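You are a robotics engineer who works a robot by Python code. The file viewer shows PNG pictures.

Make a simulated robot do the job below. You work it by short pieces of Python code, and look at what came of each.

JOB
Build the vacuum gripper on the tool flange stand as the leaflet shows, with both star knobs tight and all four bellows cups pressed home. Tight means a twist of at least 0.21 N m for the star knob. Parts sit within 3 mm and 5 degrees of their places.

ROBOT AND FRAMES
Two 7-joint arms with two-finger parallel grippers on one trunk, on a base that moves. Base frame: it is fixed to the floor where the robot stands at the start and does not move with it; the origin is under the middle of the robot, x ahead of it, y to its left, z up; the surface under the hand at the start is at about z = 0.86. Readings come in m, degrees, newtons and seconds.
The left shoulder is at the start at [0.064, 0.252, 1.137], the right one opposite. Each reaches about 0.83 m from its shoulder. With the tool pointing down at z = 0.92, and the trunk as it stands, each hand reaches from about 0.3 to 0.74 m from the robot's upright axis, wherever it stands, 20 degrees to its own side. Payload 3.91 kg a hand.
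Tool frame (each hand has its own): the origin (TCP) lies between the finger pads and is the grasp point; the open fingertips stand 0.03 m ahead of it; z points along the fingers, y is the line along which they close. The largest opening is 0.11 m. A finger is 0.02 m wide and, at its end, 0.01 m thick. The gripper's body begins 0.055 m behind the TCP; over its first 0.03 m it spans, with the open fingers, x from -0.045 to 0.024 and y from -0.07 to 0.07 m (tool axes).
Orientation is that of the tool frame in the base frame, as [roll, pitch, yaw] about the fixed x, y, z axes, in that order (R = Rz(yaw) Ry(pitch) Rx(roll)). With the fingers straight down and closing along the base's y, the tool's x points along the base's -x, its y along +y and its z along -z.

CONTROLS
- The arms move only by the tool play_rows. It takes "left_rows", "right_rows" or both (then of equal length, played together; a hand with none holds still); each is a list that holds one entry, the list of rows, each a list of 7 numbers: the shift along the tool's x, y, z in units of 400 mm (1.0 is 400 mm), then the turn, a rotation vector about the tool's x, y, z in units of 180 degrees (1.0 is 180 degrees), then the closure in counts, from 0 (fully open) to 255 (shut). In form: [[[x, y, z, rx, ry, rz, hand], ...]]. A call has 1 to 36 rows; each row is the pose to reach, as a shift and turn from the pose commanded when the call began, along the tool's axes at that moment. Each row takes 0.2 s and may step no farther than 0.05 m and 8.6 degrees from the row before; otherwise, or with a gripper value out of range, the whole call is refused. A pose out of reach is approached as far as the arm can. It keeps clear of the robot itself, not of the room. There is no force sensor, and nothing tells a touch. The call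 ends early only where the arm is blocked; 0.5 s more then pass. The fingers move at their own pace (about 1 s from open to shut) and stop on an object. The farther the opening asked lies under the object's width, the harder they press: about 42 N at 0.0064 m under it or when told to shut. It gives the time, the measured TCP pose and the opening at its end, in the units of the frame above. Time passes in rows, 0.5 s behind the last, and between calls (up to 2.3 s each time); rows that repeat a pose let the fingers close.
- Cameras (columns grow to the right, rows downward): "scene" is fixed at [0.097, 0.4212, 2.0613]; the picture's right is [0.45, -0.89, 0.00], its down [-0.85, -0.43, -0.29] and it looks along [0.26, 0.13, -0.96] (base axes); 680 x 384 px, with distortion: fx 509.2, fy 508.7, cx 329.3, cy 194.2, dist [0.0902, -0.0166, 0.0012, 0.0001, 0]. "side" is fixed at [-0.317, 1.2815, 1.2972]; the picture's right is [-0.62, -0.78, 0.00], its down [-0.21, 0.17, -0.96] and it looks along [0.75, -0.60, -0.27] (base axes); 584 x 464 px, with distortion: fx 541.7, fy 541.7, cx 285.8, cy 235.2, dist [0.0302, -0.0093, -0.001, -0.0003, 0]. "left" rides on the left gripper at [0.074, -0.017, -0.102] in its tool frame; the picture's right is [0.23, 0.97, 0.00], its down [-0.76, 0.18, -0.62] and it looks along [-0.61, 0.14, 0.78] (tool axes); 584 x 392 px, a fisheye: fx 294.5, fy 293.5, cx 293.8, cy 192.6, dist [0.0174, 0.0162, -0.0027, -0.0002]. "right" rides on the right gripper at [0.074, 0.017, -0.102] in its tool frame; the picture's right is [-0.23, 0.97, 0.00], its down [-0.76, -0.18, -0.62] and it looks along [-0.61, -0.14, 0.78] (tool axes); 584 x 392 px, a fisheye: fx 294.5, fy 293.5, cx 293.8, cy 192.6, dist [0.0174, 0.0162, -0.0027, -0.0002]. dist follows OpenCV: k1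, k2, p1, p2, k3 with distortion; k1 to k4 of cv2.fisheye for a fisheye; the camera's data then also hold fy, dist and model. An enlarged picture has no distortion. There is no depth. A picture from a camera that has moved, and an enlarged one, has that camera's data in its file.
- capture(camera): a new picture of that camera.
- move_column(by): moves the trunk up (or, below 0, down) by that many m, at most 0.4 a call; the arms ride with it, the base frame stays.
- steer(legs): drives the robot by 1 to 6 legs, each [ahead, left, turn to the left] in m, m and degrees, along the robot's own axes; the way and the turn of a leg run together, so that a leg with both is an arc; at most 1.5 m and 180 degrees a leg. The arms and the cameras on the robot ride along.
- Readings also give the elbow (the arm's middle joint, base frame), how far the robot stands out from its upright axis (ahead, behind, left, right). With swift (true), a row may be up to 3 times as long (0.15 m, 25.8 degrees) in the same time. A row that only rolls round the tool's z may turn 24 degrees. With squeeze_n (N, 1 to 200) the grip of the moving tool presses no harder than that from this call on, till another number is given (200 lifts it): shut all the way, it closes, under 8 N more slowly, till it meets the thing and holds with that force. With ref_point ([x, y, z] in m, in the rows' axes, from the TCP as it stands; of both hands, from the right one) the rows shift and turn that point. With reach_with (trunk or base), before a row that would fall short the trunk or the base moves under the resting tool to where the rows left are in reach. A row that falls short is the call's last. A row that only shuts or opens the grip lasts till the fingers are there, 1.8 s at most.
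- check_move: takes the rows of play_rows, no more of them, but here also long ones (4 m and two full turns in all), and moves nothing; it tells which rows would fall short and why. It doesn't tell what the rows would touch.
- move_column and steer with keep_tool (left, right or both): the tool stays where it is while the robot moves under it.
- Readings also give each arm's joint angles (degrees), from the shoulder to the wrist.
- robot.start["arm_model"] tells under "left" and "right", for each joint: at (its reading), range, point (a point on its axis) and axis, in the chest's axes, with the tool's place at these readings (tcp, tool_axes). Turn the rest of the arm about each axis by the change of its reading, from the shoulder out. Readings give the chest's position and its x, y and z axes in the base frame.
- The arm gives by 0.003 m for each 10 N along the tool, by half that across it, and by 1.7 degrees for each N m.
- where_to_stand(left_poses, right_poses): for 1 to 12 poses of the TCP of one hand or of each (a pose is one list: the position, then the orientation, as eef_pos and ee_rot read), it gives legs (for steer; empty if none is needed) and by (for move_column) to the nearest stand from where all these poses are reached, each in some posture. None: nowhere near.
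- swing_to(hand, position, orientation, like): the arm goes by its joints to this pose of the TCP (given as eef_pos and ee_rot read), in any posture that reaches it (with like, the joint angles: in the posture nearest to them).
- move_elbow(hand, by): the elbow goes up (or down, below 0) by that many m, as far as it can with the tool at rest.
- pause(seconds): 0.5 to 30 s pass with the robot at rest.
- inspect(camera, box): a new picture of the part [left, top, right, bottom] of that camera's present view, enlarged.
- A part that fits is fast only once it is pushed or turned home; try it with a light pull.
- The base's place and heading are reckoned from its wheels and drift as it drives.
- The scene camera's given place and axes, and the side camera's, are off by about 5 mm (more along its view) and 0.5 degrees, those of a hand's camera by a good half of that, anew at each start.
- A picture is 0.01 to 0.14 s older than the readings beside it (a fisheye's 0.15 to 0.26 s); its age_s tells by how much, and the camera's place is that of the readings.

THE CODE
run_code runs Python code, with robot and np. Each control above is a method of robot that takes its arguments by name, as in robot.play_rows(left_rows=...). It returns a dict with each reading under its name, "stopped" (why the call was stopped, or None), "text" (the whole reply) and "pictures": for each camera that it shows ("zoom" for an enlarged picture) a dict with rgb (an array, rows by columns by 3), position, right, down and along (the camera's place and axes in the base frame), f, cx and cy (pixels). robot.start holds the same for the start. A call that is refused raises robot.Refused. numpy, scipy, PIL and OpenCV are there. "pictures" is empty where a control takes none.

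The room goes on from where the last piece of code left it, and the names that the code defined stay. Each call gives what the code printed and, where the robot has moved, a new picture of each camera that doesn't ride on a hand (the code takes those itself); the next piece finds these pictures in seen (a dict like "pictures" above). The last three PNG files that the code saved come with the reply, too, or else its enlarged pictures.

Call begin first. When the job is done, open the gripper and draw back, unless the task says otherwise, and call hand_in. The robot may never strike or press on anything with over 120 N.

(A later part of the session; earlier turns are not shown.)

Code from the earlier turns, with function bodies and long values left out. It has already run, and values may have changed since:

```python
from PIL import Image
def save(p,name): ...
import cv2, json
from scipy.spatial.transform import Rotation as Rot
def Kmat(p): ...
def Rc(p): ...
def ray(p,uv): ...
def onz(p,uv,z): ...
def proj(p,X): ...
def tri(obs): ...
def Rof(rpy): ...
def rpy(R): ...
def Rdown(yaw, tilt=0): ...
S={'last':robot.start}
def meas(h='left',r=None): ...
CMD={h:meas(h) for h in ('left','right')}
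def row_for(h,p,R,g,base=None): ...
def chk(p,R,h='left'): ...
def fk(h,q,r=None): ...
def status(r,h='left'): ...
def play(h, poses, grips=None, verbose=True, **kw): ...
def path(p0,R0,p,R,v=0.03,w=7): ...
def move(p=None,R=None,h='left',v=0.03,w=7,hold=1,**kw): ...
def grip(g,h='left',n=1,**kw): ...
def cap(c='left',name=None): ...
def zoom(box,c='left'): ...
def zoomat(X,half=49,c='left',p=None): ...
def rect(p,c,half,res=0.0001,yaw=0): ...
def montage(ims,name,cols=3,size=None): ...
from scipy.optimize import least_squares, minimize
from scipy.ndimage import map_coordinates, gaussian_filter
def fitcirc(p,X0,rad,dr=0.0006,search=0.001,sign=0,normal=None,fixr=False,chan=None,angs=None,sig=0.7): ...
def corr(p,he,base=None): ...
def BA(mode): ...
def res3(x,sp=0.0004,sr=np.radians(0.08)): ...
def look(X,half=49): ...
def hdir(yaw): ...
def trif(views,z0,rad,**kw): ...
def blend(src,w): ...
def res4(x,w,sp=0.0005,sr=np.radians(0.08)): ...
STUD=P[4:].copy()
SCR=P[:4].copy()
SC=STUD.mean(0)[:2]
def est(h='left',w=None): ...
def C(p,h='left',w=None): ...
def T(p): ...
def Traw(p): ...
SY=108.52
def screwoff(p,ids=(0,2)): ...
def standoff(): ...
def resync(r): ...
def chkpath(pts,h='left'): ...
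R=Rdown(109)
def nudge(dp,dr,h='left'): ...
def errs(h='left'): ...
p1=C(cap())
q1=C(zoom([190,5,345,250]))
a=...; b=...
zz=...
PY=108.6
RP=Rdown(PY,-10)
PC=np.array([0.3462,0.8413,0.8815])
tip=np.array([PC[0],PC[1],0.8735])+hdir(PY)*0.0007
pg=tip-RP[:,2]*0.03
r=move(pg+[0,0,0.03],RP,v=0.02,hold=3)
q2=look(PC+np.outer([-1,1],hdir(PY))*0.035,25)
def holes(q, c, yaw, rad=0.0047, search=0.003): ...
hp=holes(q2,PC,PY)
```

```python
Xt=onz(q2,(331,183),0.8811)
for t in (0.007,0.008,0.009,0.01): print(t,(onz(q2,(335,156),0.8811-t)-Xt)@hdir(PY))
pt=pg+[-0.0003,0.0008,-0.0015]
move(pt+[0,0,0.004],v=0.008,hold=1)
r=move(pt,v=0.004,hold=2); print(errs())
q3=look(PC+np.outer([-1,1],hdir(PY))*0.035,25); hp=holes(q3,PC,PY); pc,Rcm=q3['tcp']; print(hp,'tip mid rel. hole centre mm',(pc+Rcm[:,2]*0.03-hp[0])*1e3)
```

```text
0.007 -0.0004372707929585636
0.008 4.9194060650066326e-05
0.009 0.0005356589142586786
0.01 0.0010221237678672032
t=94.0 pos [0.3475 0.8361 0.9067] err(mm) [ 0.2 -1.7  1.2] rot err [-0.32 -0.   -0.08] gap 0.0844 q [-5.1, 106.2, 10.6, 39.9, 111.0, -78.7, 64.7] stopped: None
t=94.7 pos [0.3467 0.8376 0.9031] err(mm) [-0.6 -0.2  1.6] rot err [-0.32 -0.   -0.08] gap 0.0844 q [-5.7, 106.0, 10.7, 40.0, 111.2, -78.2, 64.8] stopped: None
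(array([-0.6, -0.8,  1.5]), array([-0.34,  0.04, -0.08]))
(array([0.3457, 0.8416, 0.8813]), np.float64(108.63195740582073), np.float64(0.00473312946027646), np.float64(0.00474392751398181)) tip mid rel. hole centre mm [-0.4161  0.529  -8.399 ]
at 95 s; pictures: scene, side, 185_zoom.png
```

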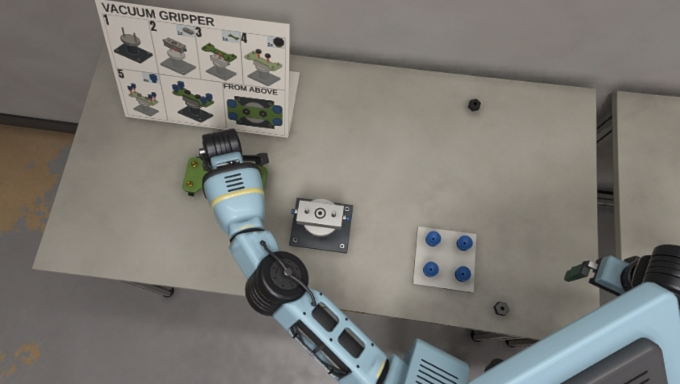

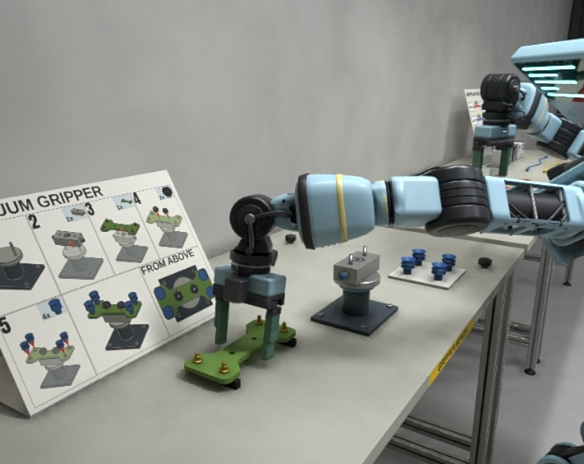

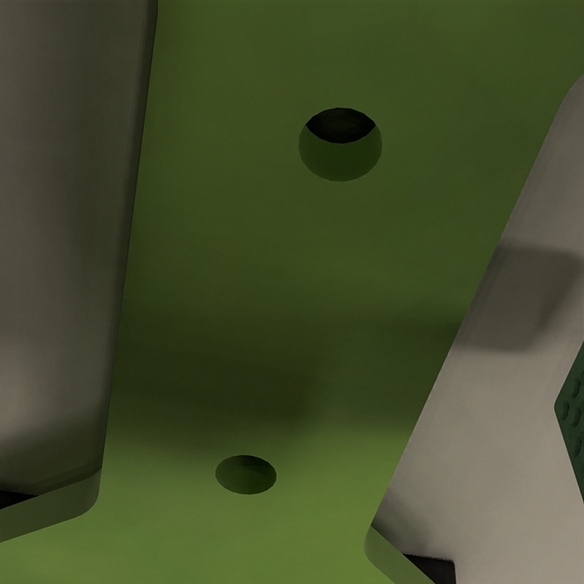

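```python
grip(135,n=1); grip(255,n=3,squeeze_n=40)
def inhand():
    pc,Rcm=est(); c=pc+Rcm@PH
    q=look(c+np.outer([-1,1],hdir(PY))*0.035,25); hp=holes(q,c,PY); 
    print('plate centre in tool mm',Rcm.T@(hp[0]-pc)*1e3,'az',hp[1],'radii',hp[2]*1e3,hp[3]*1e3); return q,hp
PH=q3['tcp'][1].T@(hp[0]-q3['tcp'][0]); print(PH)
qa,hpa=inhand()
r=move(CMD['left'][0]+[0,0,0.025],v=0.006,hold=2)
qb,hpb=inhand()
z=robot.inspect(camera='side',box=[175,290,315,400])['pictures']['zoom']
montage([qb['rgb'],z['rgb']],'m.png',2)
```

```text
t=95.5 pos [0.3468 0.8374 0.9031] err(mm) [-0.5 -0.4  1.6] rot err [ 0.19  0.38 -0.15] gap 0.0516 q [-4.7, 105.9, 10.1, 40.8, 110.3, -78.0, 65.5] stopped: None
t=96.5 pos [0.3468 0.8374 0.9031] err(mm) [-0.5 -0.4  1.6] rot err [ 0.19  0.38 -0.15] gap 0.0432 q [-4.8, 105.9, 10.2, 40.8, 110.3, -78.0, 65.4] stopped: None
[-0.0008 -0.0002  0.0216]
plate centre in tool mm [-1.1697  0.0319 22.2432] az 108.56237898761401 radii 4.743186511464016 4.745388691280402
t=98.0 pos [0.3475 0.8377 0.9276] err(mm) [ 0.2 -0.1  1.1] rot err [ 0.1   0.34 -0.15] gap 0.0432 q [-3.0, 107.3, 10.4, 38.9, 110.0, -81.0, 64.2] stopped: None
plate centre in tool mm [-1.2335  0.0326 22.3419] az 108.584967446236 radii 4.756713720505758 4.7455761316872405
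at 98 s; pictures: scene, side, m.png
```

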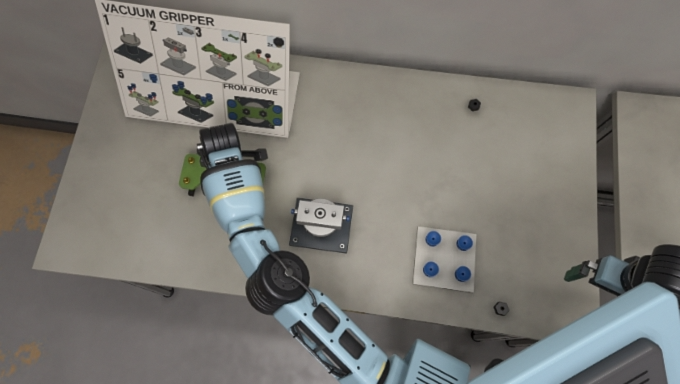

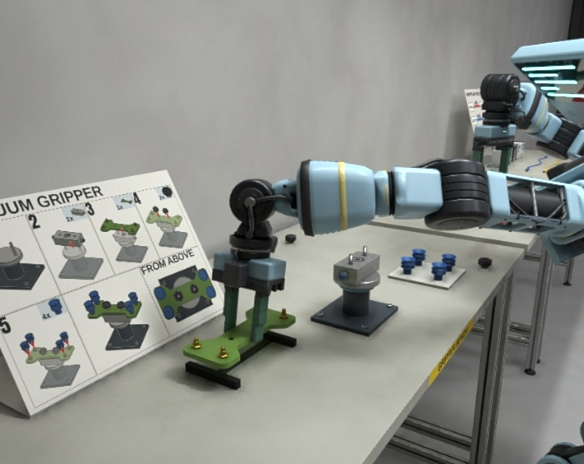

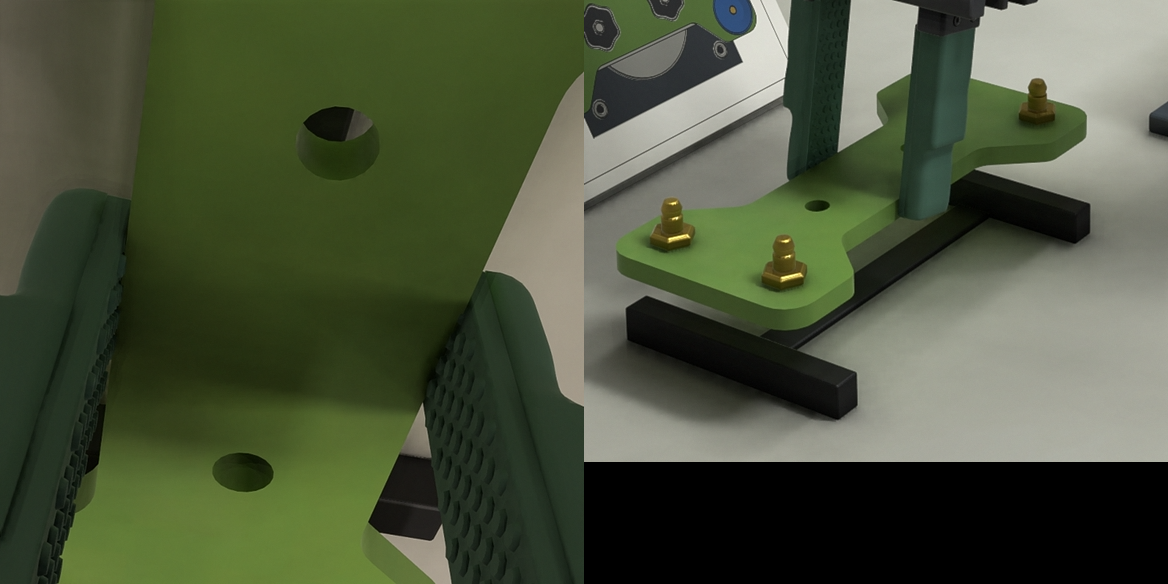

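```python
PH=np.array([-0.00123,0.00003,0.02234])
move([0.343,0.81,0.98],v=0.02); move([0.34,0.775,1.05],v=0.02)
RS=Rdown(SY,-10)
def plate_tcp(c): return np.array(c)-RS@PH
side=hdir(SY-90)
r=move(plate_tcp([*SC,1.025])+side*0.0+[0,0,0],RS,v=0.02,hold=2); print(errs())
r=move(plate_tcp([*SC,1.02])-side*0.045,RS,v=0.015,hold=3); print(errs())
p=C(cap()); save(p,'l.png')
s=C(zoomat(np.vstack([SCR[2],STUD]),25,p=p)); im=s['rgb'].copy()
for uv in proj(s,np.vstack([SCR,STUD])): cv2.circle(im,tuple(int(round(a)) for a in uv),2,(255,0,0),1)
Image.fromarray(im).save('s1.png')
```

```text
t=99.3 pos [0.3423 0.8084 0.981 ] err(mm) [-0.7 -1.6  1. ] rot err [ 0.19  0.38 -0.15] gap 0.0432 q [21.4, 107.5, -1.2, 51.1, 101.5, -88.2, 71.4] stopped: None
t=100.5 pos [0.3407 0.7738 1.0516] err(mm) [ 0.7 -1.2  1.6] rot err [ 0.19  0.38 -0.15] gap 0.0432 q [31.6, 113.4, -4.9, 57.2, 102.9, -95.6, 75.2] stopped: None
t=103.3 pos [0.3521 0.5726 1.0484] err(mm) [ 0.5 -1.1  1.6] rot err [-0.16  0.16  0.01] gap 0.0432 q [52.0, 117.6, -12.0, 103.5, 108.5, -97.0, 114.2] stopped: None
(array([-0. , -1.2,  1.7]), array([-0.17,  0.18, -0.02]))
t=104.7 pos [0.3097 0.559  1.0434] err(mm) [ 0.7 -0.4  1.6] rot err [-0.16  0.16  0.01] gap 0.0432 q [65.2, 121.1, -23.6, 112.4, 109.9, -95.9, 115.7] stopped: None
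(array([ 0.6, -0.7,  1.8]), array([-0.16,  0.13,  0.  ]))
at 105 s; pictures: scene, side, l.png, s1.png
```

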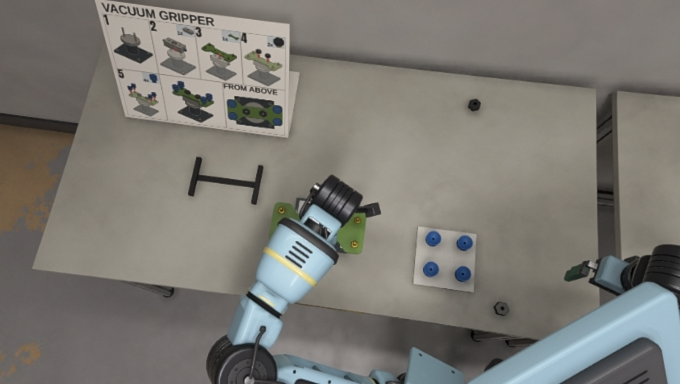

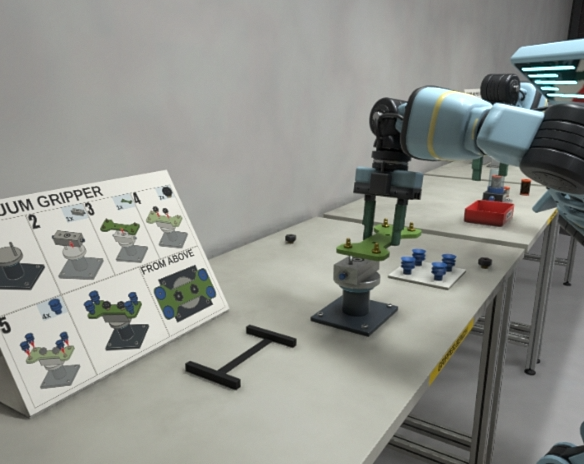

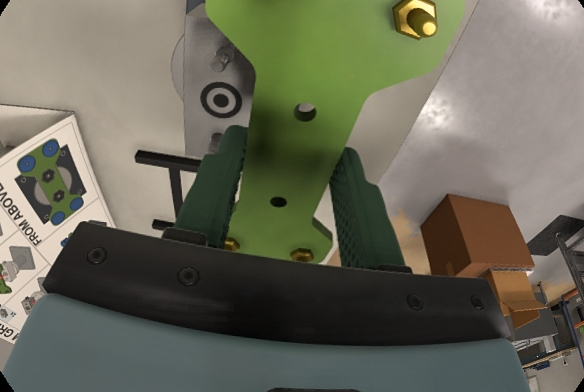

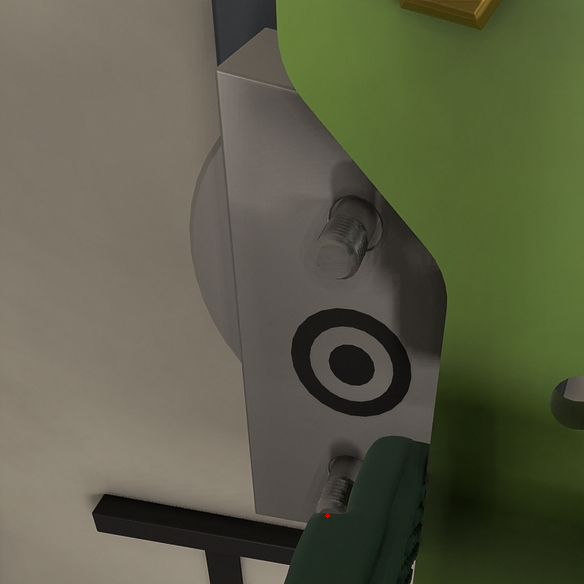

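```python
print(proj(s,STUD))
c=fitcirc(s,STUD[1],0.0029,0.0003,0.002); print('stud',(c[0]-STUD[1])*1e3,c[1:])
c=fitcirc(s,np.array([*SC,0.9735]),0.0129,0.0003,0.002); print('ring',(c[0]-[*SC,0])*1e3,c[1:])
nudge([0.3,-0.7,1.6],[-0.15,0.15,0])
move(plate_tcp([*SC,1.012]),RS,v=0.01,hold=1)
move(plate_tcp([*SC,1.004]),RS,v=0.004,hold=3); print(errs())
def mark(s,pts,name=None,circ=None):
    im=s['rgb'].copy()
    for uv in proj(s,pts): cv2.drawMarker(im,tuple(int(round(a)) for a in uv),(255,0,0),cv2.MARKER_CROSS,9,1)
    for c,r_ in (circ or []):
        th=np.linspace(0,2*np.pi,24,endpoint=False)
        for uv in proj(s,np.array(c)+r_*np.c_[np.cos(th),np.sin(th),0*th]): cv2.circle(im,tuple(int(round(a)) for a in uv),1,(0,255,255),-1)
    if name: Image.fromarray(im).save(name)
    return im
qb,hpb=inhand(); print('plate centre',hpb[0])
s=look(STUD[1],25); 
z=robot.inspect(camera='side',box=[305,205,410,290])['pictures']['zoom']
montage([mark(s,STUD[1:],circ=[(STUD[1],0.0029)]),z['rgb']],'m.png',2)
```

```text
[[327.4831 514.6612]
 [328.4432 256.9741]]
stud [-2.0677 -0.6227  0.    ] (np.float64(0.0030541065939526093), np.float64(3.143092118626822))
ring [ -1.4725   1.4474 973.5   ] (np.float64(0.01296299500555448), np.float64(9.617281309900457))
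t=106.1 pos [0.3526 0.5739 1.0325] err(mm) [ 1.   0.2 -1.3] rot err [-0.03 -0.22 -0.05] gap 0.0432 q [53.4, 116.2, -14.4, 104.8, 106.7, -95.7, 115.0] stopped: None
t=107.2 pos [0.3523 0.5743 1.0254] err(mm) [ 0.7  0.6 -0.4] rot err [-0.03 -0.22 -0.05] gap 0.0432 q [54.1, 115.9, -15.9, 105.6, 106.1, -94.8, 115.4] stopped: None
(array([-0. ,  0.5, -0.2]), array([-0.03, -0.18, -0.02]))
plate centre in tool mm [-1.3576  0.0745 22.5718] az 108.51327972068717 radii 4.760117727544809 4.726865143511245
plate centre [0.3499 0.579  1.0037]
at 107 s; pictures: scene, side, m.png
```

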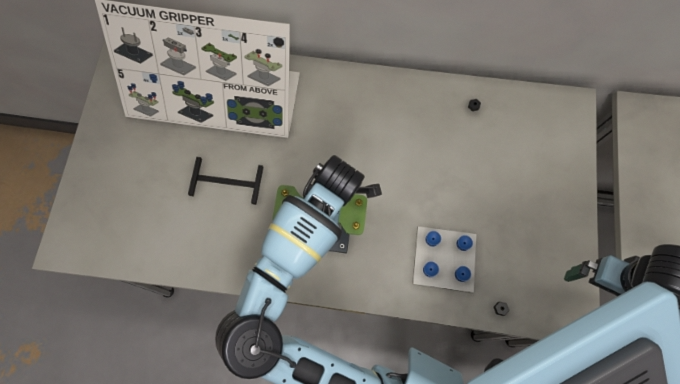

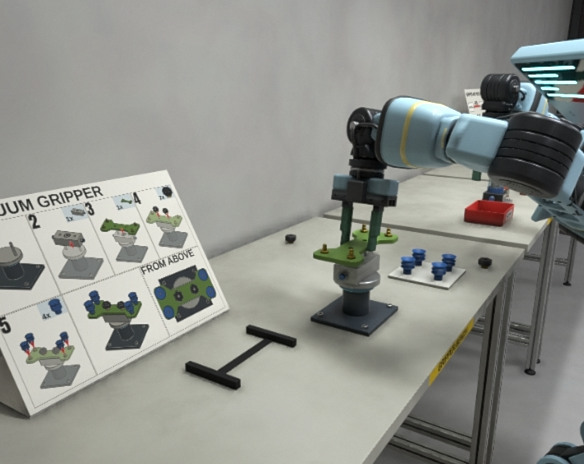

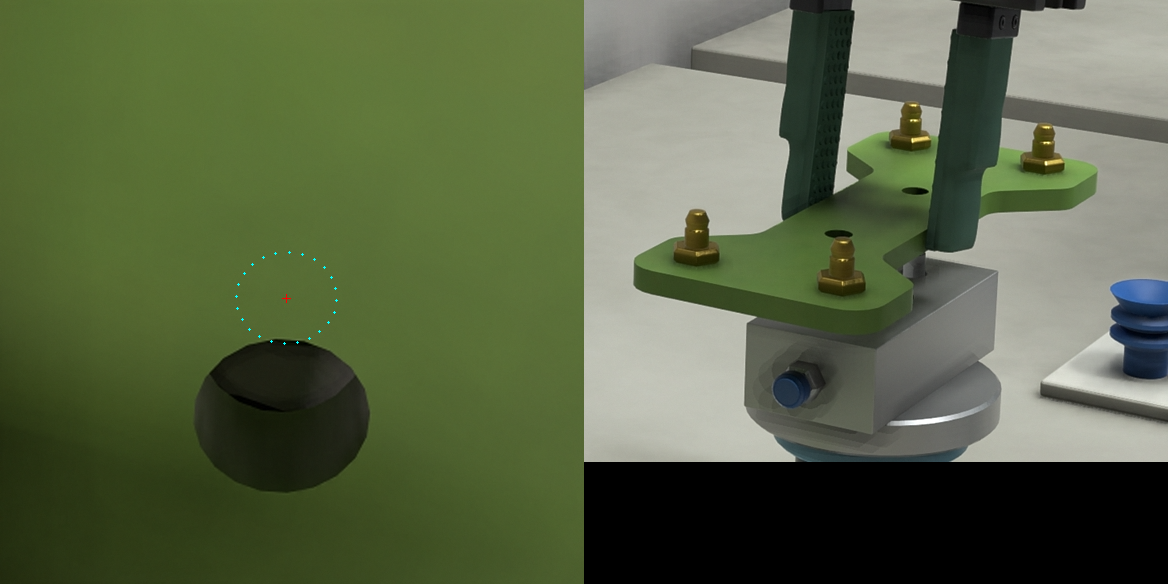

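```python
move(plate_tcp([SC[0]-0.0007,SC[1],1.0012]),RS,v=0.002,hold=2); print(errs())
def enh(im,lo=0,hi=90): return np.clip((im.astype(float)-lo)*255/(hi-lo),0,255).astype(np.uint8)
def holeview():
    s=look(STUD[1],25); s2=dict(s); s2['rgb']=enh(s['rgb'])
    return s,mark(s2,STUD[1:],circ=[(STUD[1],0.0029)])
s,im=holeview(); Image.fromarray(cv2.resize(im[200:520,130:450],None,fx=2.5,fy=2.5)).save('m.png')
qb,hpb=inhand(); print('plate centre',hpb[0])
```

```text
t=108.1 pos [0.3519 0.5744 1.0223] err(mm) [ 1.   0.7 -0.7] rot err [-0.03 -0.22 -0.05] gap 0.0432 q [54.5, 115.8, -16.5, 106.0, 105.9, -94.5, 115.6] stopped: None
(array([ 0.3,  0.4, -0.3]), array([-0.02, -0.2 , -0.02]))
plate centre in tool mm [-1.3619  0.0736 22.5783] az 108.51405656237134 radii 4.75643555014957 4.725908545581285
plate centre [0.3494 0.5789 1.0008]
at 108 s; pictures: scene, side, m.png
```

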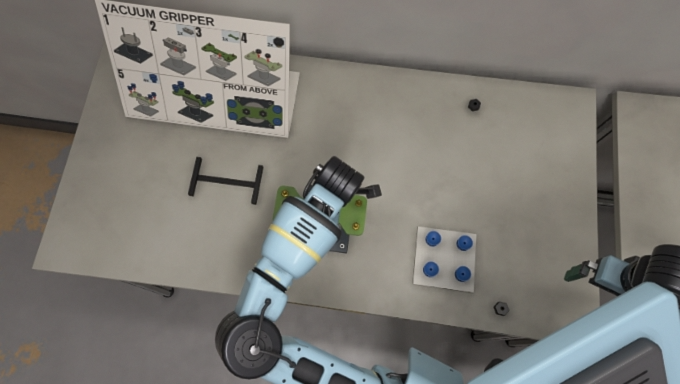

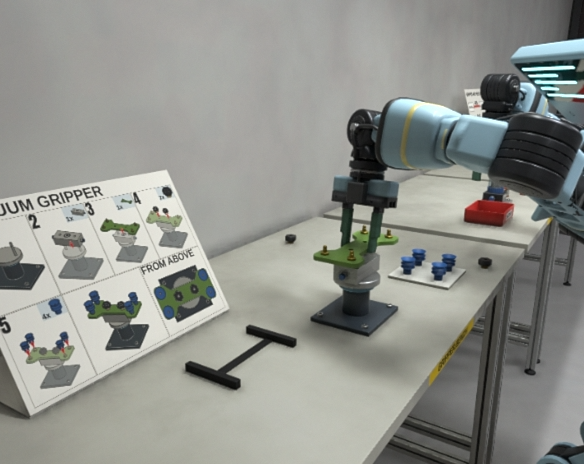

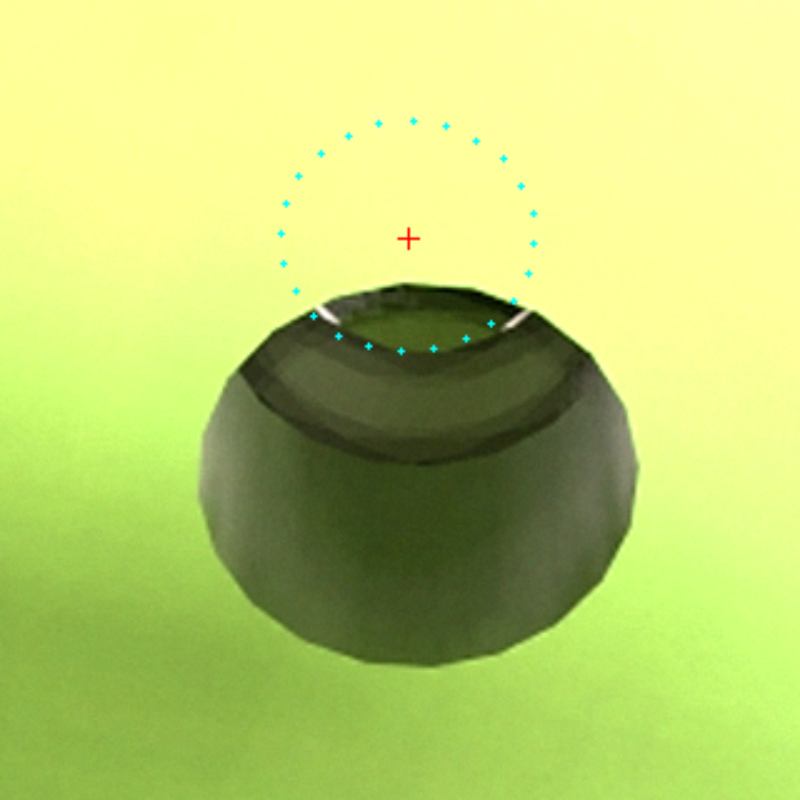

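```python
for zz in (0.996,0.989,0.9835):
    r=move(plate_tcp([SC[0]-0.0007,SC[1],zz]),RS,v=0.002,hold=1); e=errs(); print(e)
    if e[0][2]>2.2: print('resist'); break
s=look(np.array([[*SC,0.982]])+np.outer([-1,1],hdir(SY))*0.035,25)
z=robot.inspect(camera='side',box=[305,215,410,300])['pictures']['zoom']
montage([s['rgb'],z['rgb']],'m.png',2)
```

```text
t=109.0 pos [0.3519 0.5727 1.0174] err(mm) [ 1.  -1.  -0.4] rot err [-0.03 -0.22 -0.05] gap 0.0432 q [54.5, 115.5, -17.0, 106.4, 105.5, -94.0, 116.0] stopped: None
(array([ 0.5, -0.8,  0. ]), array([-0.02, -0.19, -0.  ]))
t=110.1 pos [0.3539 0.5737 1.0102] err(mm) [ 3.  -0.  -0.6] rot err [-0.03 -0.22 -0.05] gap 0.0432 q [54.8, 115.2, -18.1, 106.8, 105.0, -93.2, 116.2] stopped: None
(array([1.6, 0.1, 0.1]), array([-0.04, -0.21,  0.01]))
t=111.0 pos [0.352  0.5732 1.0061] err(mm) [ 1.1 -0.5  0.8] rot err [-0.03 -0.22 -0.05] gap 0.0432 q [55.6, 115.1, -19.5, 107.4, 104.6, -92.5, 116.3] stopped: None
(array([ 0.1, -0.7,  0.7]), array([-0.02, -0.23, -0.02]))
at 111 s; pictures: scene, side, m.png
```

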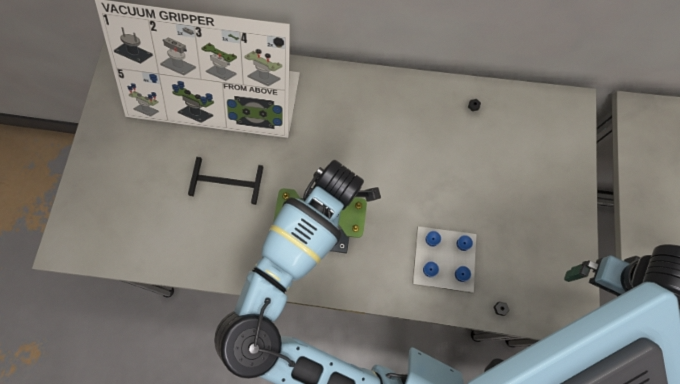

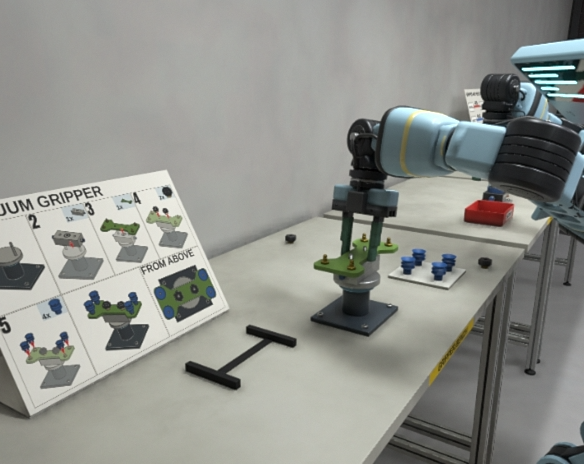

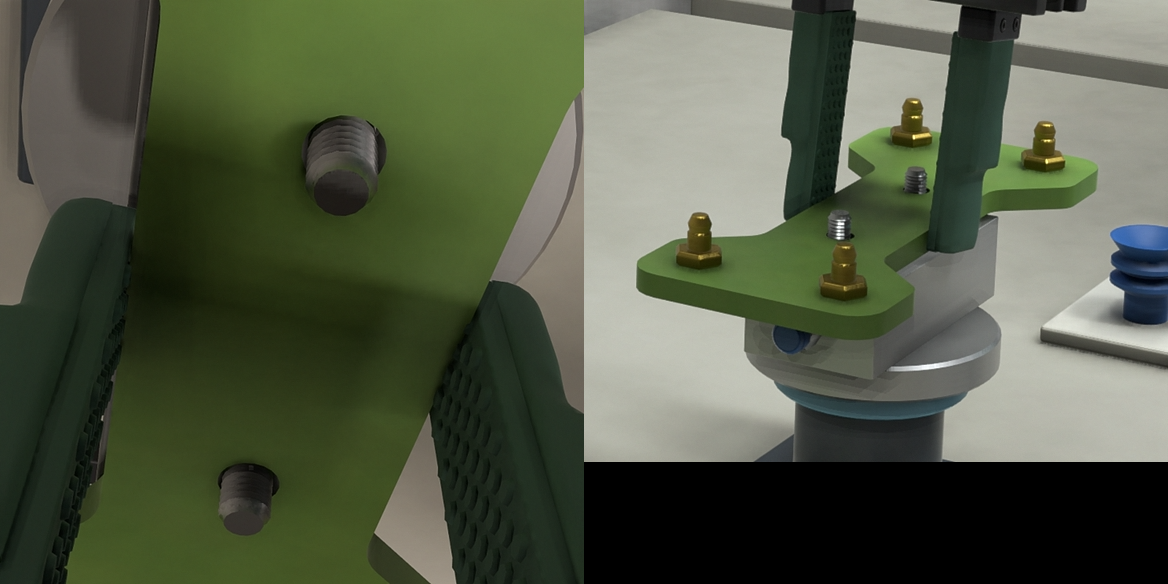

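```python
r=move(plate_tcp([SC[0]-0.0007,SC[1],0.9827]),RS,v=0.002,hold=0)
grip(100,n=2)
move(CMD['left'][0]+[0,0,0.03],v=0.01,hold=0)
move([SC[0],SC[1],1.06],Rdown(SY),v=0.01,hold=3); print(errs())
p=C(cap()); save(p,'l.png'); a1=look(np.array([[*SC,0.982]])+np.outer([-1,1],hdir(SY))*0.09,35)
z=robot.inspect(camera='side',box=[305,215,410,300])['pictures']['zoom']
montage([a1['rgb'],z['rgb']],'m.png',2)
```

```text
t=111.3 pos [0.352  0.5732 1.006 ] err(mm) [ 1.1 -0.5  1.5] rot err [-0.03 -0.22 -0.05] gap 0.0432 q [55.4, 115.1, -19.3, 107.4, 104.7, -92.6, 116.3] stopped: None
t=112.3 pos [0.3499 0.575  1.0047] err(mm) [-1.   1.3  0.2] rot err [-0.06 -0.13 -0.04] gap 0.0672 q [55.5, 115.0, -19.6, 107.5, 104.6, -92.4, 116.4] stopped: None
t=113.4 pos [0.3515 0.5737 1.0355] err(mm) [ 0.6 -0.   1. ] rot err [-0.06 -0.13 -0.04] gap 0.0672 q [53.5, 116.4, -14.2, 104.8, 106.9, -95.9, 115.1] stopped: None
t=114.6 pos [0.3521 0.5786 1.0598] err(mm) [ 2.1  0.1 -0.2] rot err [-0.06 -0.13  0.08] gap 0.0672 q [57.2, 114.6, -13.8, 97.6, 114.0, -99.0, 109.8] stopped: None
(array([ 1.3, -0.6, -0.3]), array([-0.01, -0.07,  0.05]))
at 115 s; pictures: scene, side, l.png, m.png
```

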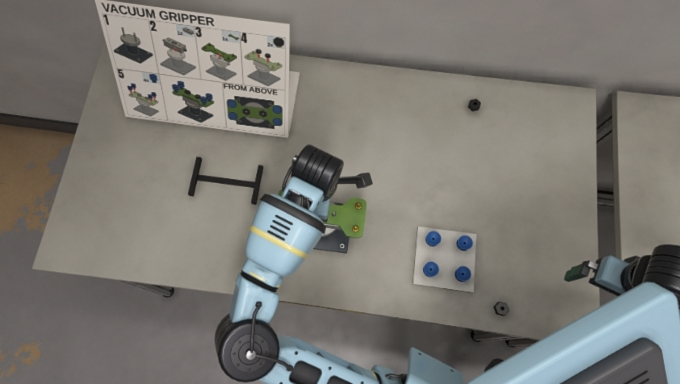

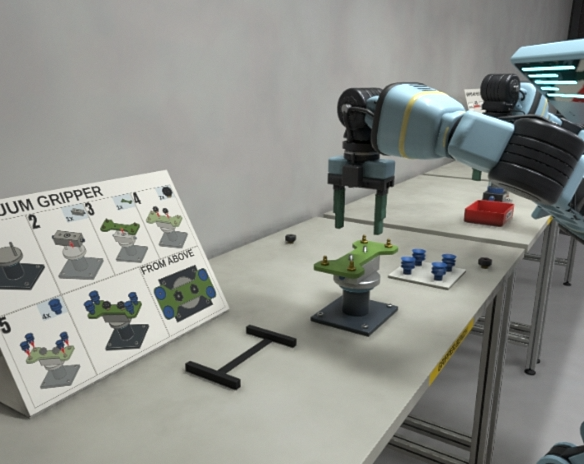

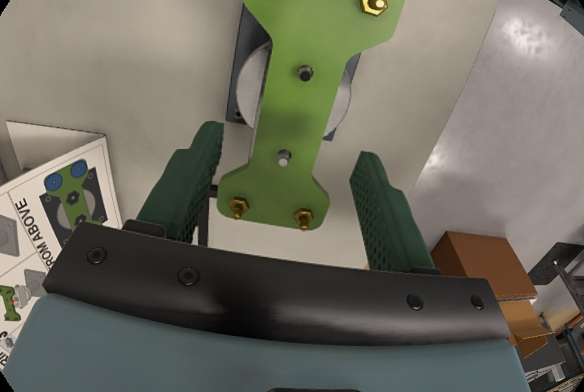

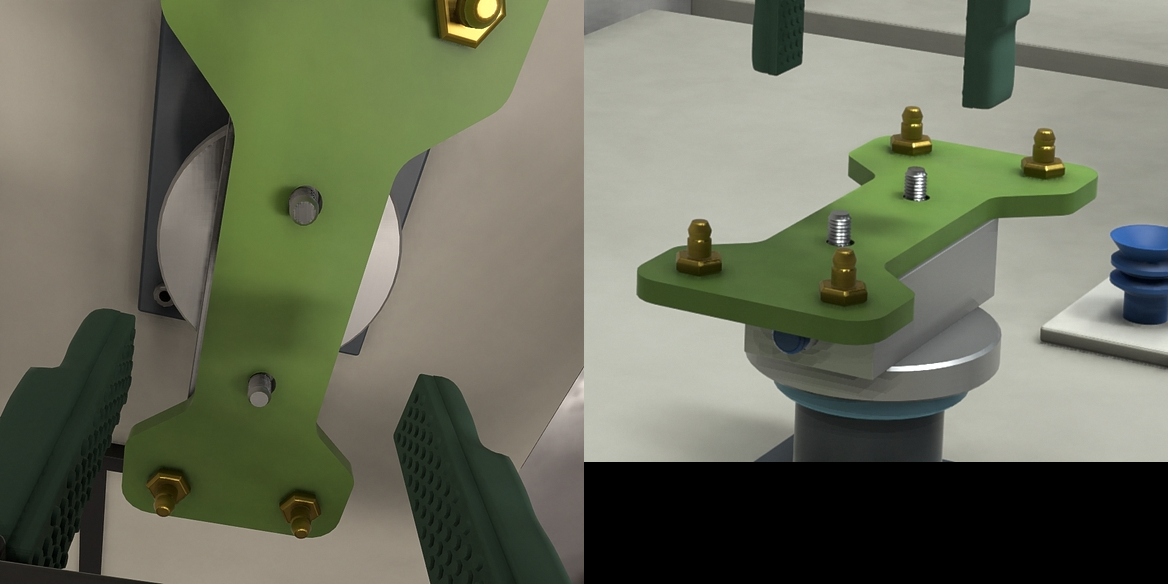

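```python
print(chk([0.36,-0.25,1.14],Rdown(0),'right'))
r=move([0.36,-0.25,1.14],Rdown(0),h='right')
KB=np.array([0.36,0.1208,0.875])
print(chkpath([([0.35,0.578,1.08],Rdown(60)),([0.38,0.35,1.08],Rdown(0)),([0.36,0.12,1.0],Rdown(0)),([0.36,0.12,0.89],Rdown(0))]))
for t in (0,-25,-30,-35,-40): print(t,chk([0.795,0.365,0.895],Rdown(9,t)))
```

```text
every row is in reach
t=117.2 pos [ 0.3621 -0.2475  1.1395] err(mm) [ 2.1  2.5 -0.5] rot err [-0.   0.2 -0. ] gap 0.1101 q [154.6, 53.0, -75.5, 115.0, -52.1, 115.4, -106.5] stopped: None
every row is in reach
0 left hand would fall short: row 1 (row 1: joint 2 at its end (1 is at the shoulder); short by 0.138 m and 27.0 degrees; no clear posture reaches the last pose from here; it does with the base 0.2 m ahead and 0.0 to the left; with reach_with the robot looks for a place from which the rows are in reach)
-25 left hand would fall short: row 1 (row 1: joint 2 at its end (1 is at the shoulder); short by 0.055 m and 10.0 degrees; the last pose is in reach with the trunk moved by -0.05 m; with reach_with the robot looks for a place from which the rows are in reach)
-30 left hand would fall short: row 1 (row 1: joint 2 at its end (1 is at the shoulder); short by 0.038 m and 8.0 degrees; another posture of the arm reaches the last pose; with reach_with the robot looks for a place from which the rows are in reach)
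-35 left hand would fall short: row 1 (row 1: joint 2 at its end (1 is at the shoulder); short by 0.019 m and 4.0 degrees; another posture of the arm reaches the last pose; with reach_with the robot looks for a place from which the rows are in reach)
-40 every row is in reach
at 117 s; pictures: scene, side
```

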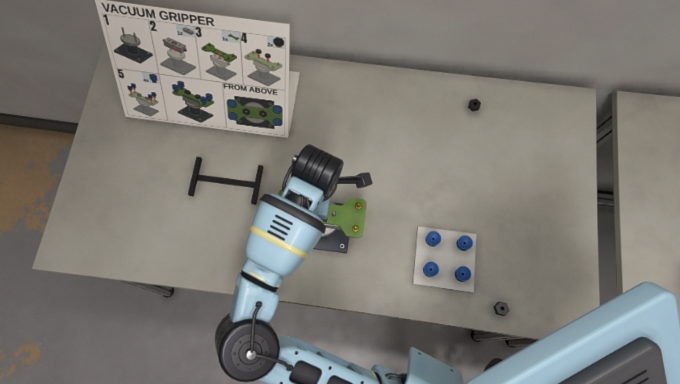

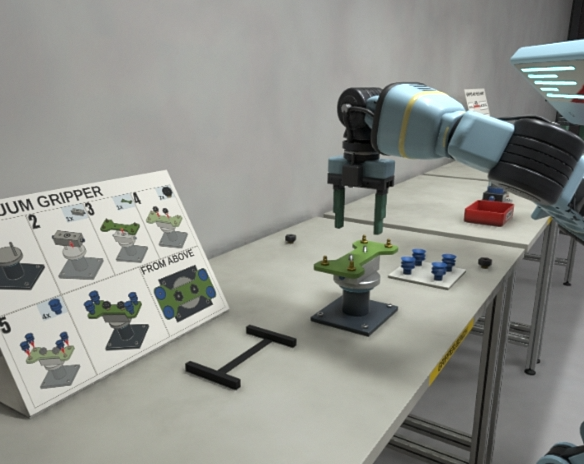

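```python
move([0.35,0.578,1.08],Rdown(70),hold=0); move([0.39,0.33,1.06],Rdown(0),hold=0)
r=move([0.375,0.12,0.965],Rdown(0),hold=3); print(errs())
k1=look(KB,35); 
r=move([0.32,0.12,0.945],Rdown(0),hold=3); print(errs())
k2=look(KB,35)
montage([mark(k1,[KB]),mark(k2,[KB])],'m.png',2)
```

```text
t=118.9 pos [0.3498 0.5772 1.0793] err(mm) [-0.2 -0.8 -0.7] rot err [-0.01 -0.32 -0.  ] gap 0.0672 q [55.4, 116.1, -10.6, 95.8, 115.8, -100.5, 70.6] stopped: None
t=121.4 pos [0.3911 0.3276 1.0601] err(mm) [ 1.1 -2.4  0.1] rot err [ 0.3 -0.2  0.1] gap 0.0672 q [22.3, 127.2, 28.7, 119.4, 128.6, -84.3, 40.4] stopped: None
t=123.8 pos [0.3775 0.1201 0.9647] err(mm) [ 2.5  0.1 -0.3] rot err [ 0.3 -0.2  0.2] gap 0.0672 q [-17.6, 147.0, 67.0, 126.7, 117.4, -72.5, 82.7] stopped: None
(array([ 2.1, -0.3, -0.3]), array([ 0.28, -0.21,  0.15]))
t=124.9 pos [0.3225 0.1201 0.9448] err(mm) [ 2.5  0.1 -0.2] rot err [ 0.3 -0.2  0.2] gap 0.0672 q [-20.1, 146.2, 70.6, 137.6, 113.6, -70.7, 94.5] stopped: None
(array([ 2.1,  0.1, -0.2]), array([ 0.31, -0.2 ,  0.16]))
at 125 s; pictures: scene, side, m.png
```

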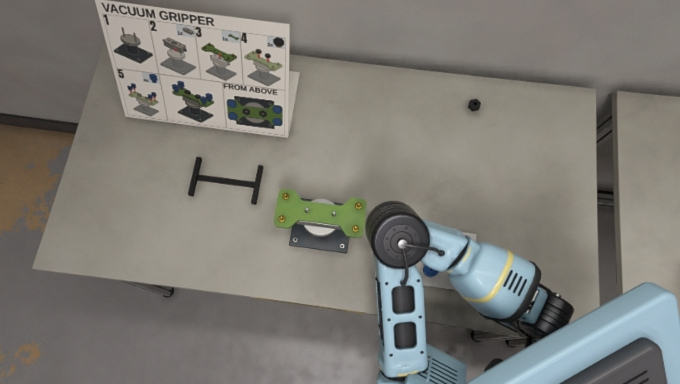

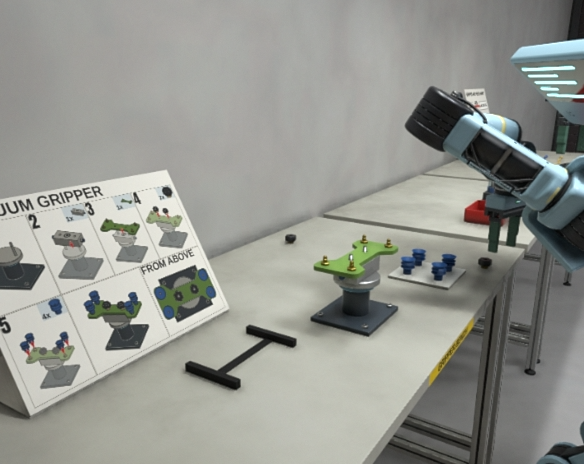

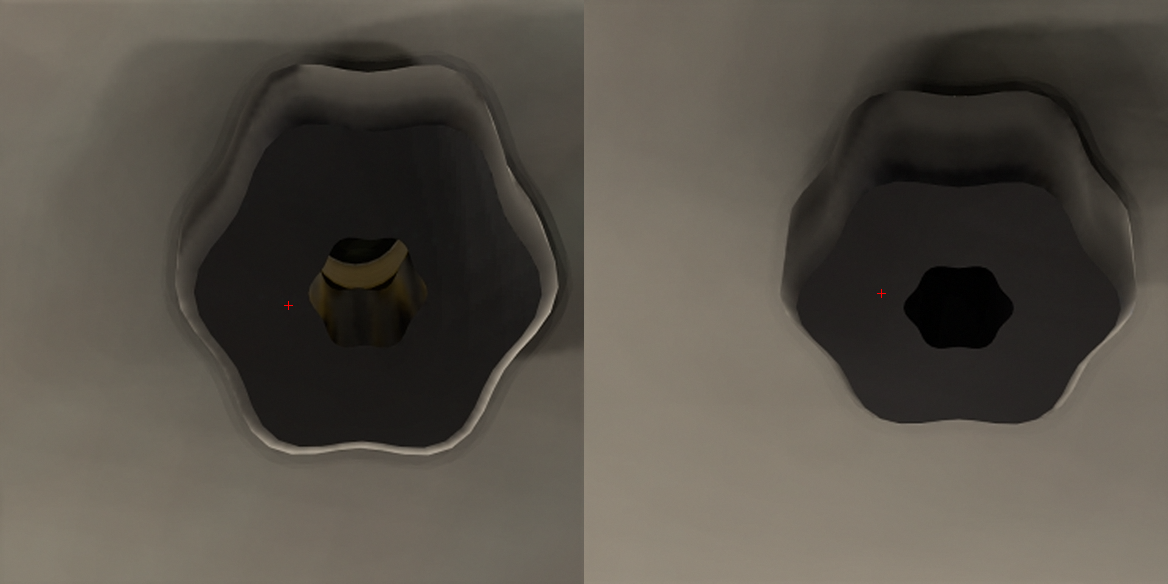

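```python
print(tri([(k1,(368,292)),(k2,(374.5,307.5))])); L=tri([(k1,(195,293)),(k2,(213,308))]); Rr=tri([(k1,(541,291)),(k2,(536,308))]); print(L,Rr,np.linalg.norm(L[0]-Rr[0]),np.degrees(np.arctan2(*(Rr[0]-L[0])[1::-1])))
kc=tri([(k1,(368,292)),(k2,(374.5,307.5))])[0]
ims=[enh(rect(k,kc,0.025,0.0001),0,120) for k in (k1,k2)]
z=robot.inspect(camera='side',box=[455,240,515,285])['pictures']['zoom']
z2=robot.inspect(camera='side',box=[260,215,320,260])['pictures']['zoom']
montage(ims+[z['rgb'],z2['rgb']],'m.png',2)
```

```text
(array([0.3554, 0.1268, 0.8818]), [0.0004, 0.0004])
(array([0.3586, 0.1128, 0.8817]), [0.0004, 0.0004]) (array([0.352 , 0.1406, 0.8822]), [0.0004, 0.0004]) 0.028603658767091946 103.37403220999342
at 125 s; pictures: m.png
```

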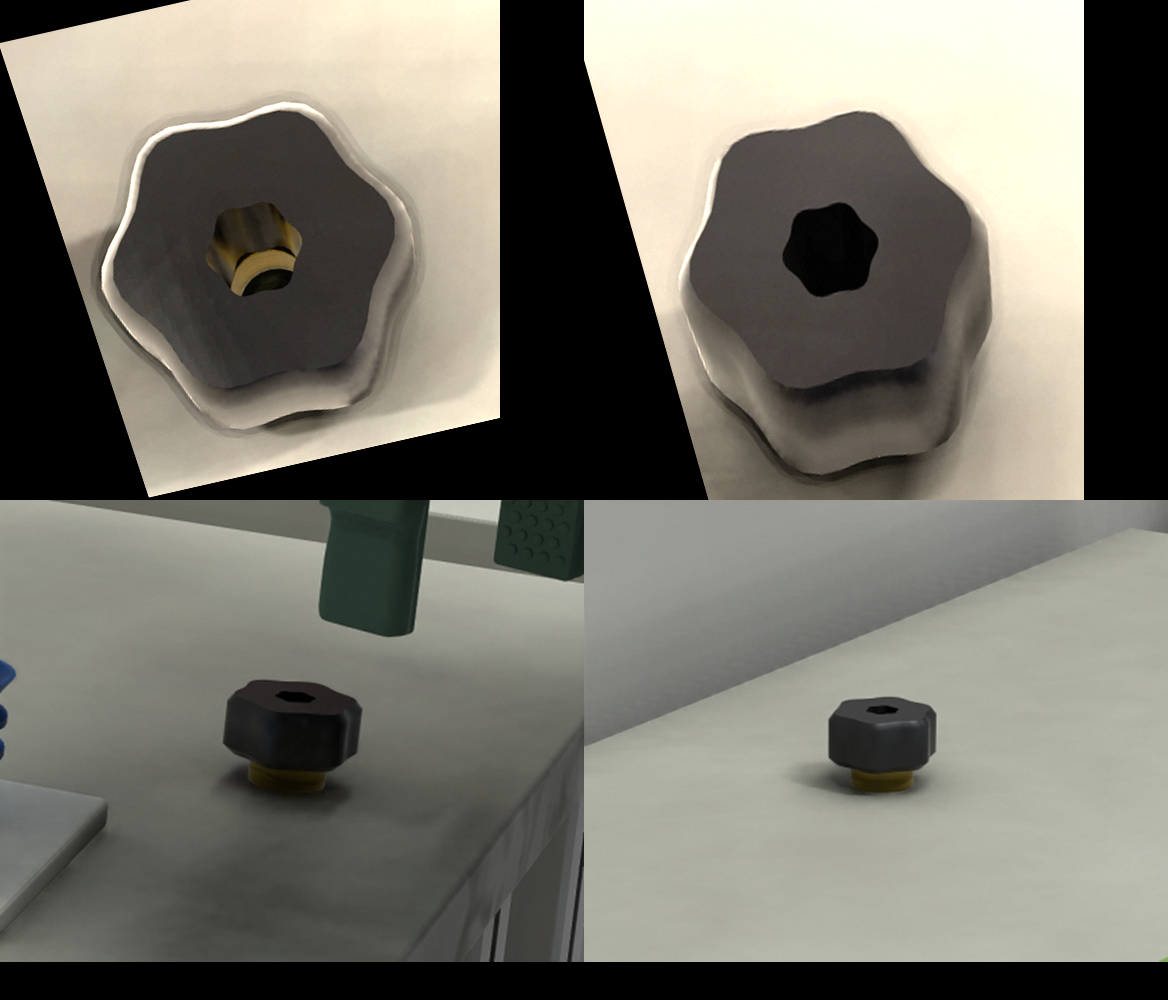

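```python
def star(c,phi,a=0.01345,b=0.00085,n=96):
    th=np.linspace(0,2*np.pi,n,endpoint=False); r=a+b*np.cos(6*(th-np.radians(phi)))
    dr=-6*b*np.sin(6*(th-np.radians(phi))); u=np.c_[np.cos(th),np.sin(th),0*th]; t=np.c_[-np.sin(th),np.cos(th),0*th]
    nn=u*r[:,None]-t*dr[:,None]; nn/=np.linalg.norm(nn,axis=1)[:,None]
    return np.array(c)+u*r[:,None],nn
def fitstar(p,c0,phi0=None,search=0.002,a=0.01345,b=0.00085,ai=0.00455,bi=0.0003,freez=False):
    g=gaussian_filter(np.log(p['rgb'].astype(float).mean(2)+15),1.0); c0=np.array(c0,float)
    ps=np.linalg.norm(c0-p['position'])/p['f']*1.3; v=(c0-p['position']); v=v/abs(v[2])
    def sc_(x,ps=ps):
        c=c0+np.array([x[0],x[1],0])*1e-3+(v*x[3]*1e-3 if freez else 0)
        P1,n1=star(c,x[2],a,b); P2,n2=star(c,x[2],ai,bi,48); Pp=np.vstack([P1,P2]); nn=np.vstack([n1,n2])
        o=proj(p,Pp+nn*ps); i=proj(p,Pp-nn*ps)
        d=map_coordinates(g,o[:,::-1].T,order=1,mode='nearest')-map_coordinates(g,i[:,::-1].T,order=1,mode='nearest')
        return -np.mean(np.minimum(np.abs(d),0.25)**0.7)
    s=np.arange(-search,search+1e-9,0.0003)*1e3
    phs=np.arange(0,60,5) if phi0 is None else phi0+np.array([-4,0,4])
    best=sorted((sc_([x,y,f,0],ps*2),x,y,f) for x in s for y in s for f in phs)[:3]
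    res=[]
    for bb in best:
        x0=np.array([*bb[1:],0]); o=minimize(sc_,x0,method='Nelder-Mead',options=dict(initial_simplex=np.vstack([x0,x0+np.diag([.15,.15,2,1.0])]),xatol=0.01,fatol=1e-4)); res.append((o.fun,o.x))
    f,x=min(res,key=lambda t:t[0])
    return c0+np.array([x[0],x[1],0])*1e-3+(v*x[3]*1e-3 if freez else 0),x[2]%60,-f
def drawstar(p,c,phi,hi=130):
    im=enh(p['rgb'],0,hi)
    for uv in proj(p,np.vstack([star(c,phi,n=48)[0],star(c,phi,0.00455,0.0003,24)[0]])): cv2.circle(im,tuple(int(round(a)) for a in uv),1,(0,255,255),-1)
    return im
print(fitstar(k1,kc),fitstar(k2,kc),fitstar(k1,kc,freez=True),fitstar(k2,kc,freez=True))
r=move([kc[0]-0.002,kc[1],0.925],Rdown(-16.6),v=0.015,hold=3); print(errs())
k3=look(kc,40); f3=fitstar(k3,kc); f3z=fitstar(k3,kc,freez=True); print(f3,f3z,k3['tcp'][0])
Image.fromarray(drawstar(k3,*f3[:2])).save('m.png')
```

```text
(array([0.3555, 0.1264, 0.8818]), np.float64(42.16804285534582), np.float64(0.33138164221428906)) (array([0.3554, 0.1271, 0.8818]), np.float64(42.39103268323698), np.float64(0.3417460279993645)) (array([0.3555, 0.1264, 0.8816]), np.float64(42.16207504490009), np.float64(0.3315203477820495)) (array([0.3552, 0.1271, 0.8821]), np.float64(42.321691984652674), np.float64(0.3419904852583826))
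t=126.2 pos [0.3564 0.1268 0.9243] err(mm) [ 3.   0.  -0.7] rot err [ 0.22  0.04 -0.  ] gap 0.0672 q [-24.8, 145.1, 68.2, 133.1, 108.7, -71.4, 73.4] stopped: None
(array([ 2.7, -0.3, -0.9]), array([ 0.19, -0.02,  0.01]))
(array([0.3561, 0.1277, 0.8818]), np.float64(42.40002208447346), np.float64(0.36653406572592917)) (array([0.3562, 0.1277, 0.8817]), np.float64(42.371792158231415), np.float64(0.36663814910292447)) [0.355  0.1266 0.9245]
at 126 s; pictures: scene, side, m.png
```

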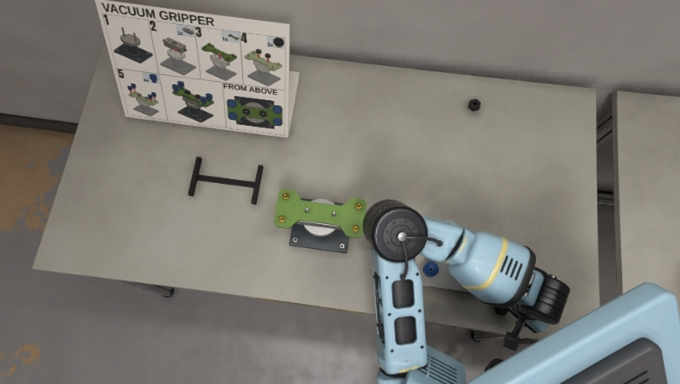

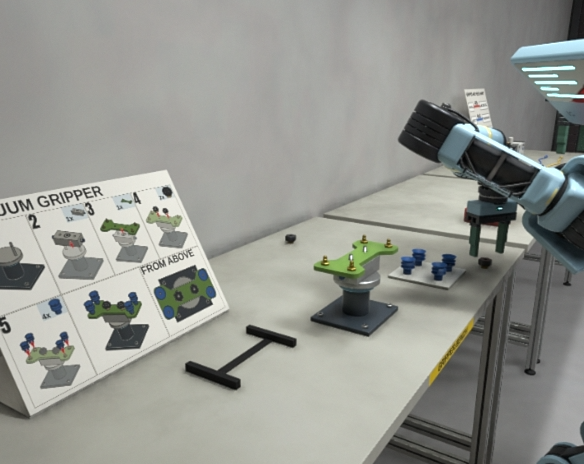

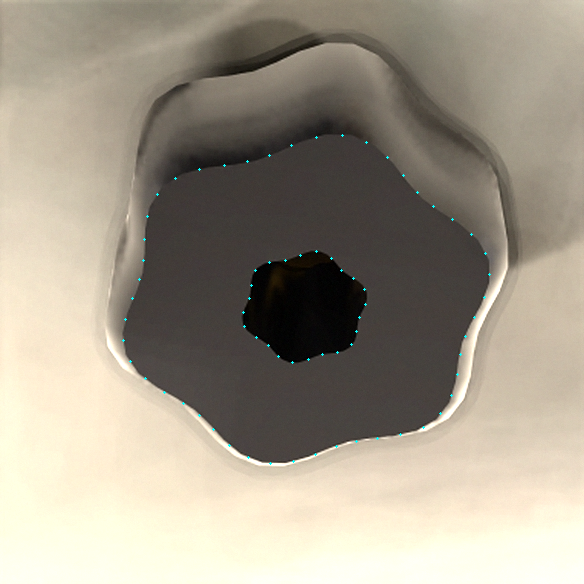

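```python
def knob_in_tool(c0=(0,0,0.014),phi0=None,search=0.002,freez=True):
    pc,Rcm=est(); c=pc+Rcm@np.array(c0); q=look(c,45)
    f=fitstar(q,c,phi0,search=search,freez=freez); pc,Rcm=q['tcp']; kt=Rcm.T@(f[0]-pc)
    yaw=np.degrees(np.arctan2(-Rcm[1,0],-Rcm[0,0])); dphi=(f[1]-yaw+30)%60-30
    print('knob top in tool mm',np.round(kt*1e3,2),'world',f[0],'lobe-yaw %.1f'%dphi,'score %.3f'%f[2])
    return kt,dphi,q,f
d=f3[0]-k3['tcp'][0]; pt=CMD['left'][0]+[d[0],d[1],0]; pt[2]=0.8965
grip(140); r=move(pt,Rdown(-17.6),v=0.008,hold=3)
kt,dphi,q,f=knob_in_tool()
if np.linalg.norm(kt[:2])>0.0003:
    r=move(CMD['left'][0]+CMD['left'][1]@np.array([kt[0],kt[1],0]),hold=3); kt,dphi,q,f=knob_in_tool()
Image.fromarray(drawstar(q,*f[:2])).save('m.png')
```

```text
t=126.8 pos [0.3565 0.1268 0.9243] err(mm) [ 3.1  0.  -0.7] rot err [ 0.22  0.04 -0.  ] gap 0.0493 q [-24.8, 145.1, 68.2, 133.1, 108.7, -71.4, 73.4] stopped: None
t=128.3 pos [0.3563 0.129  0.897 ] err(mm) [1.8 1.2 0.5] rot err [ 0.19 -0.06  0.1 ] gap 0.0493 q [-31.5, 144.3, 69.5, 134.0, 102.2, -72.6, 75.2] stopped: None
knob top in tool mm [-0.98 -0.83 14.27] world [0.3561 0.1272 0.8822] lobe-yaw -0.1 score 0.367
t=129.2 pos [0.3568 0.1269 0.8965] err(mm) [1.6 0.1 0. ] rot err [ 0.19 -0.06  0.1 ] gap 0.0493 q [-31.5, 144.5, 69.5, 133.9, 102.2, -72.6, 75.2] stopped: None
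knob top in tool mm [-0.35 -0.13 14.67] world [0.3562 0.1268 0.8817] lobe-yaw -0.1 score 0.367
at 129 s; pictures: scene, side, m.png
```

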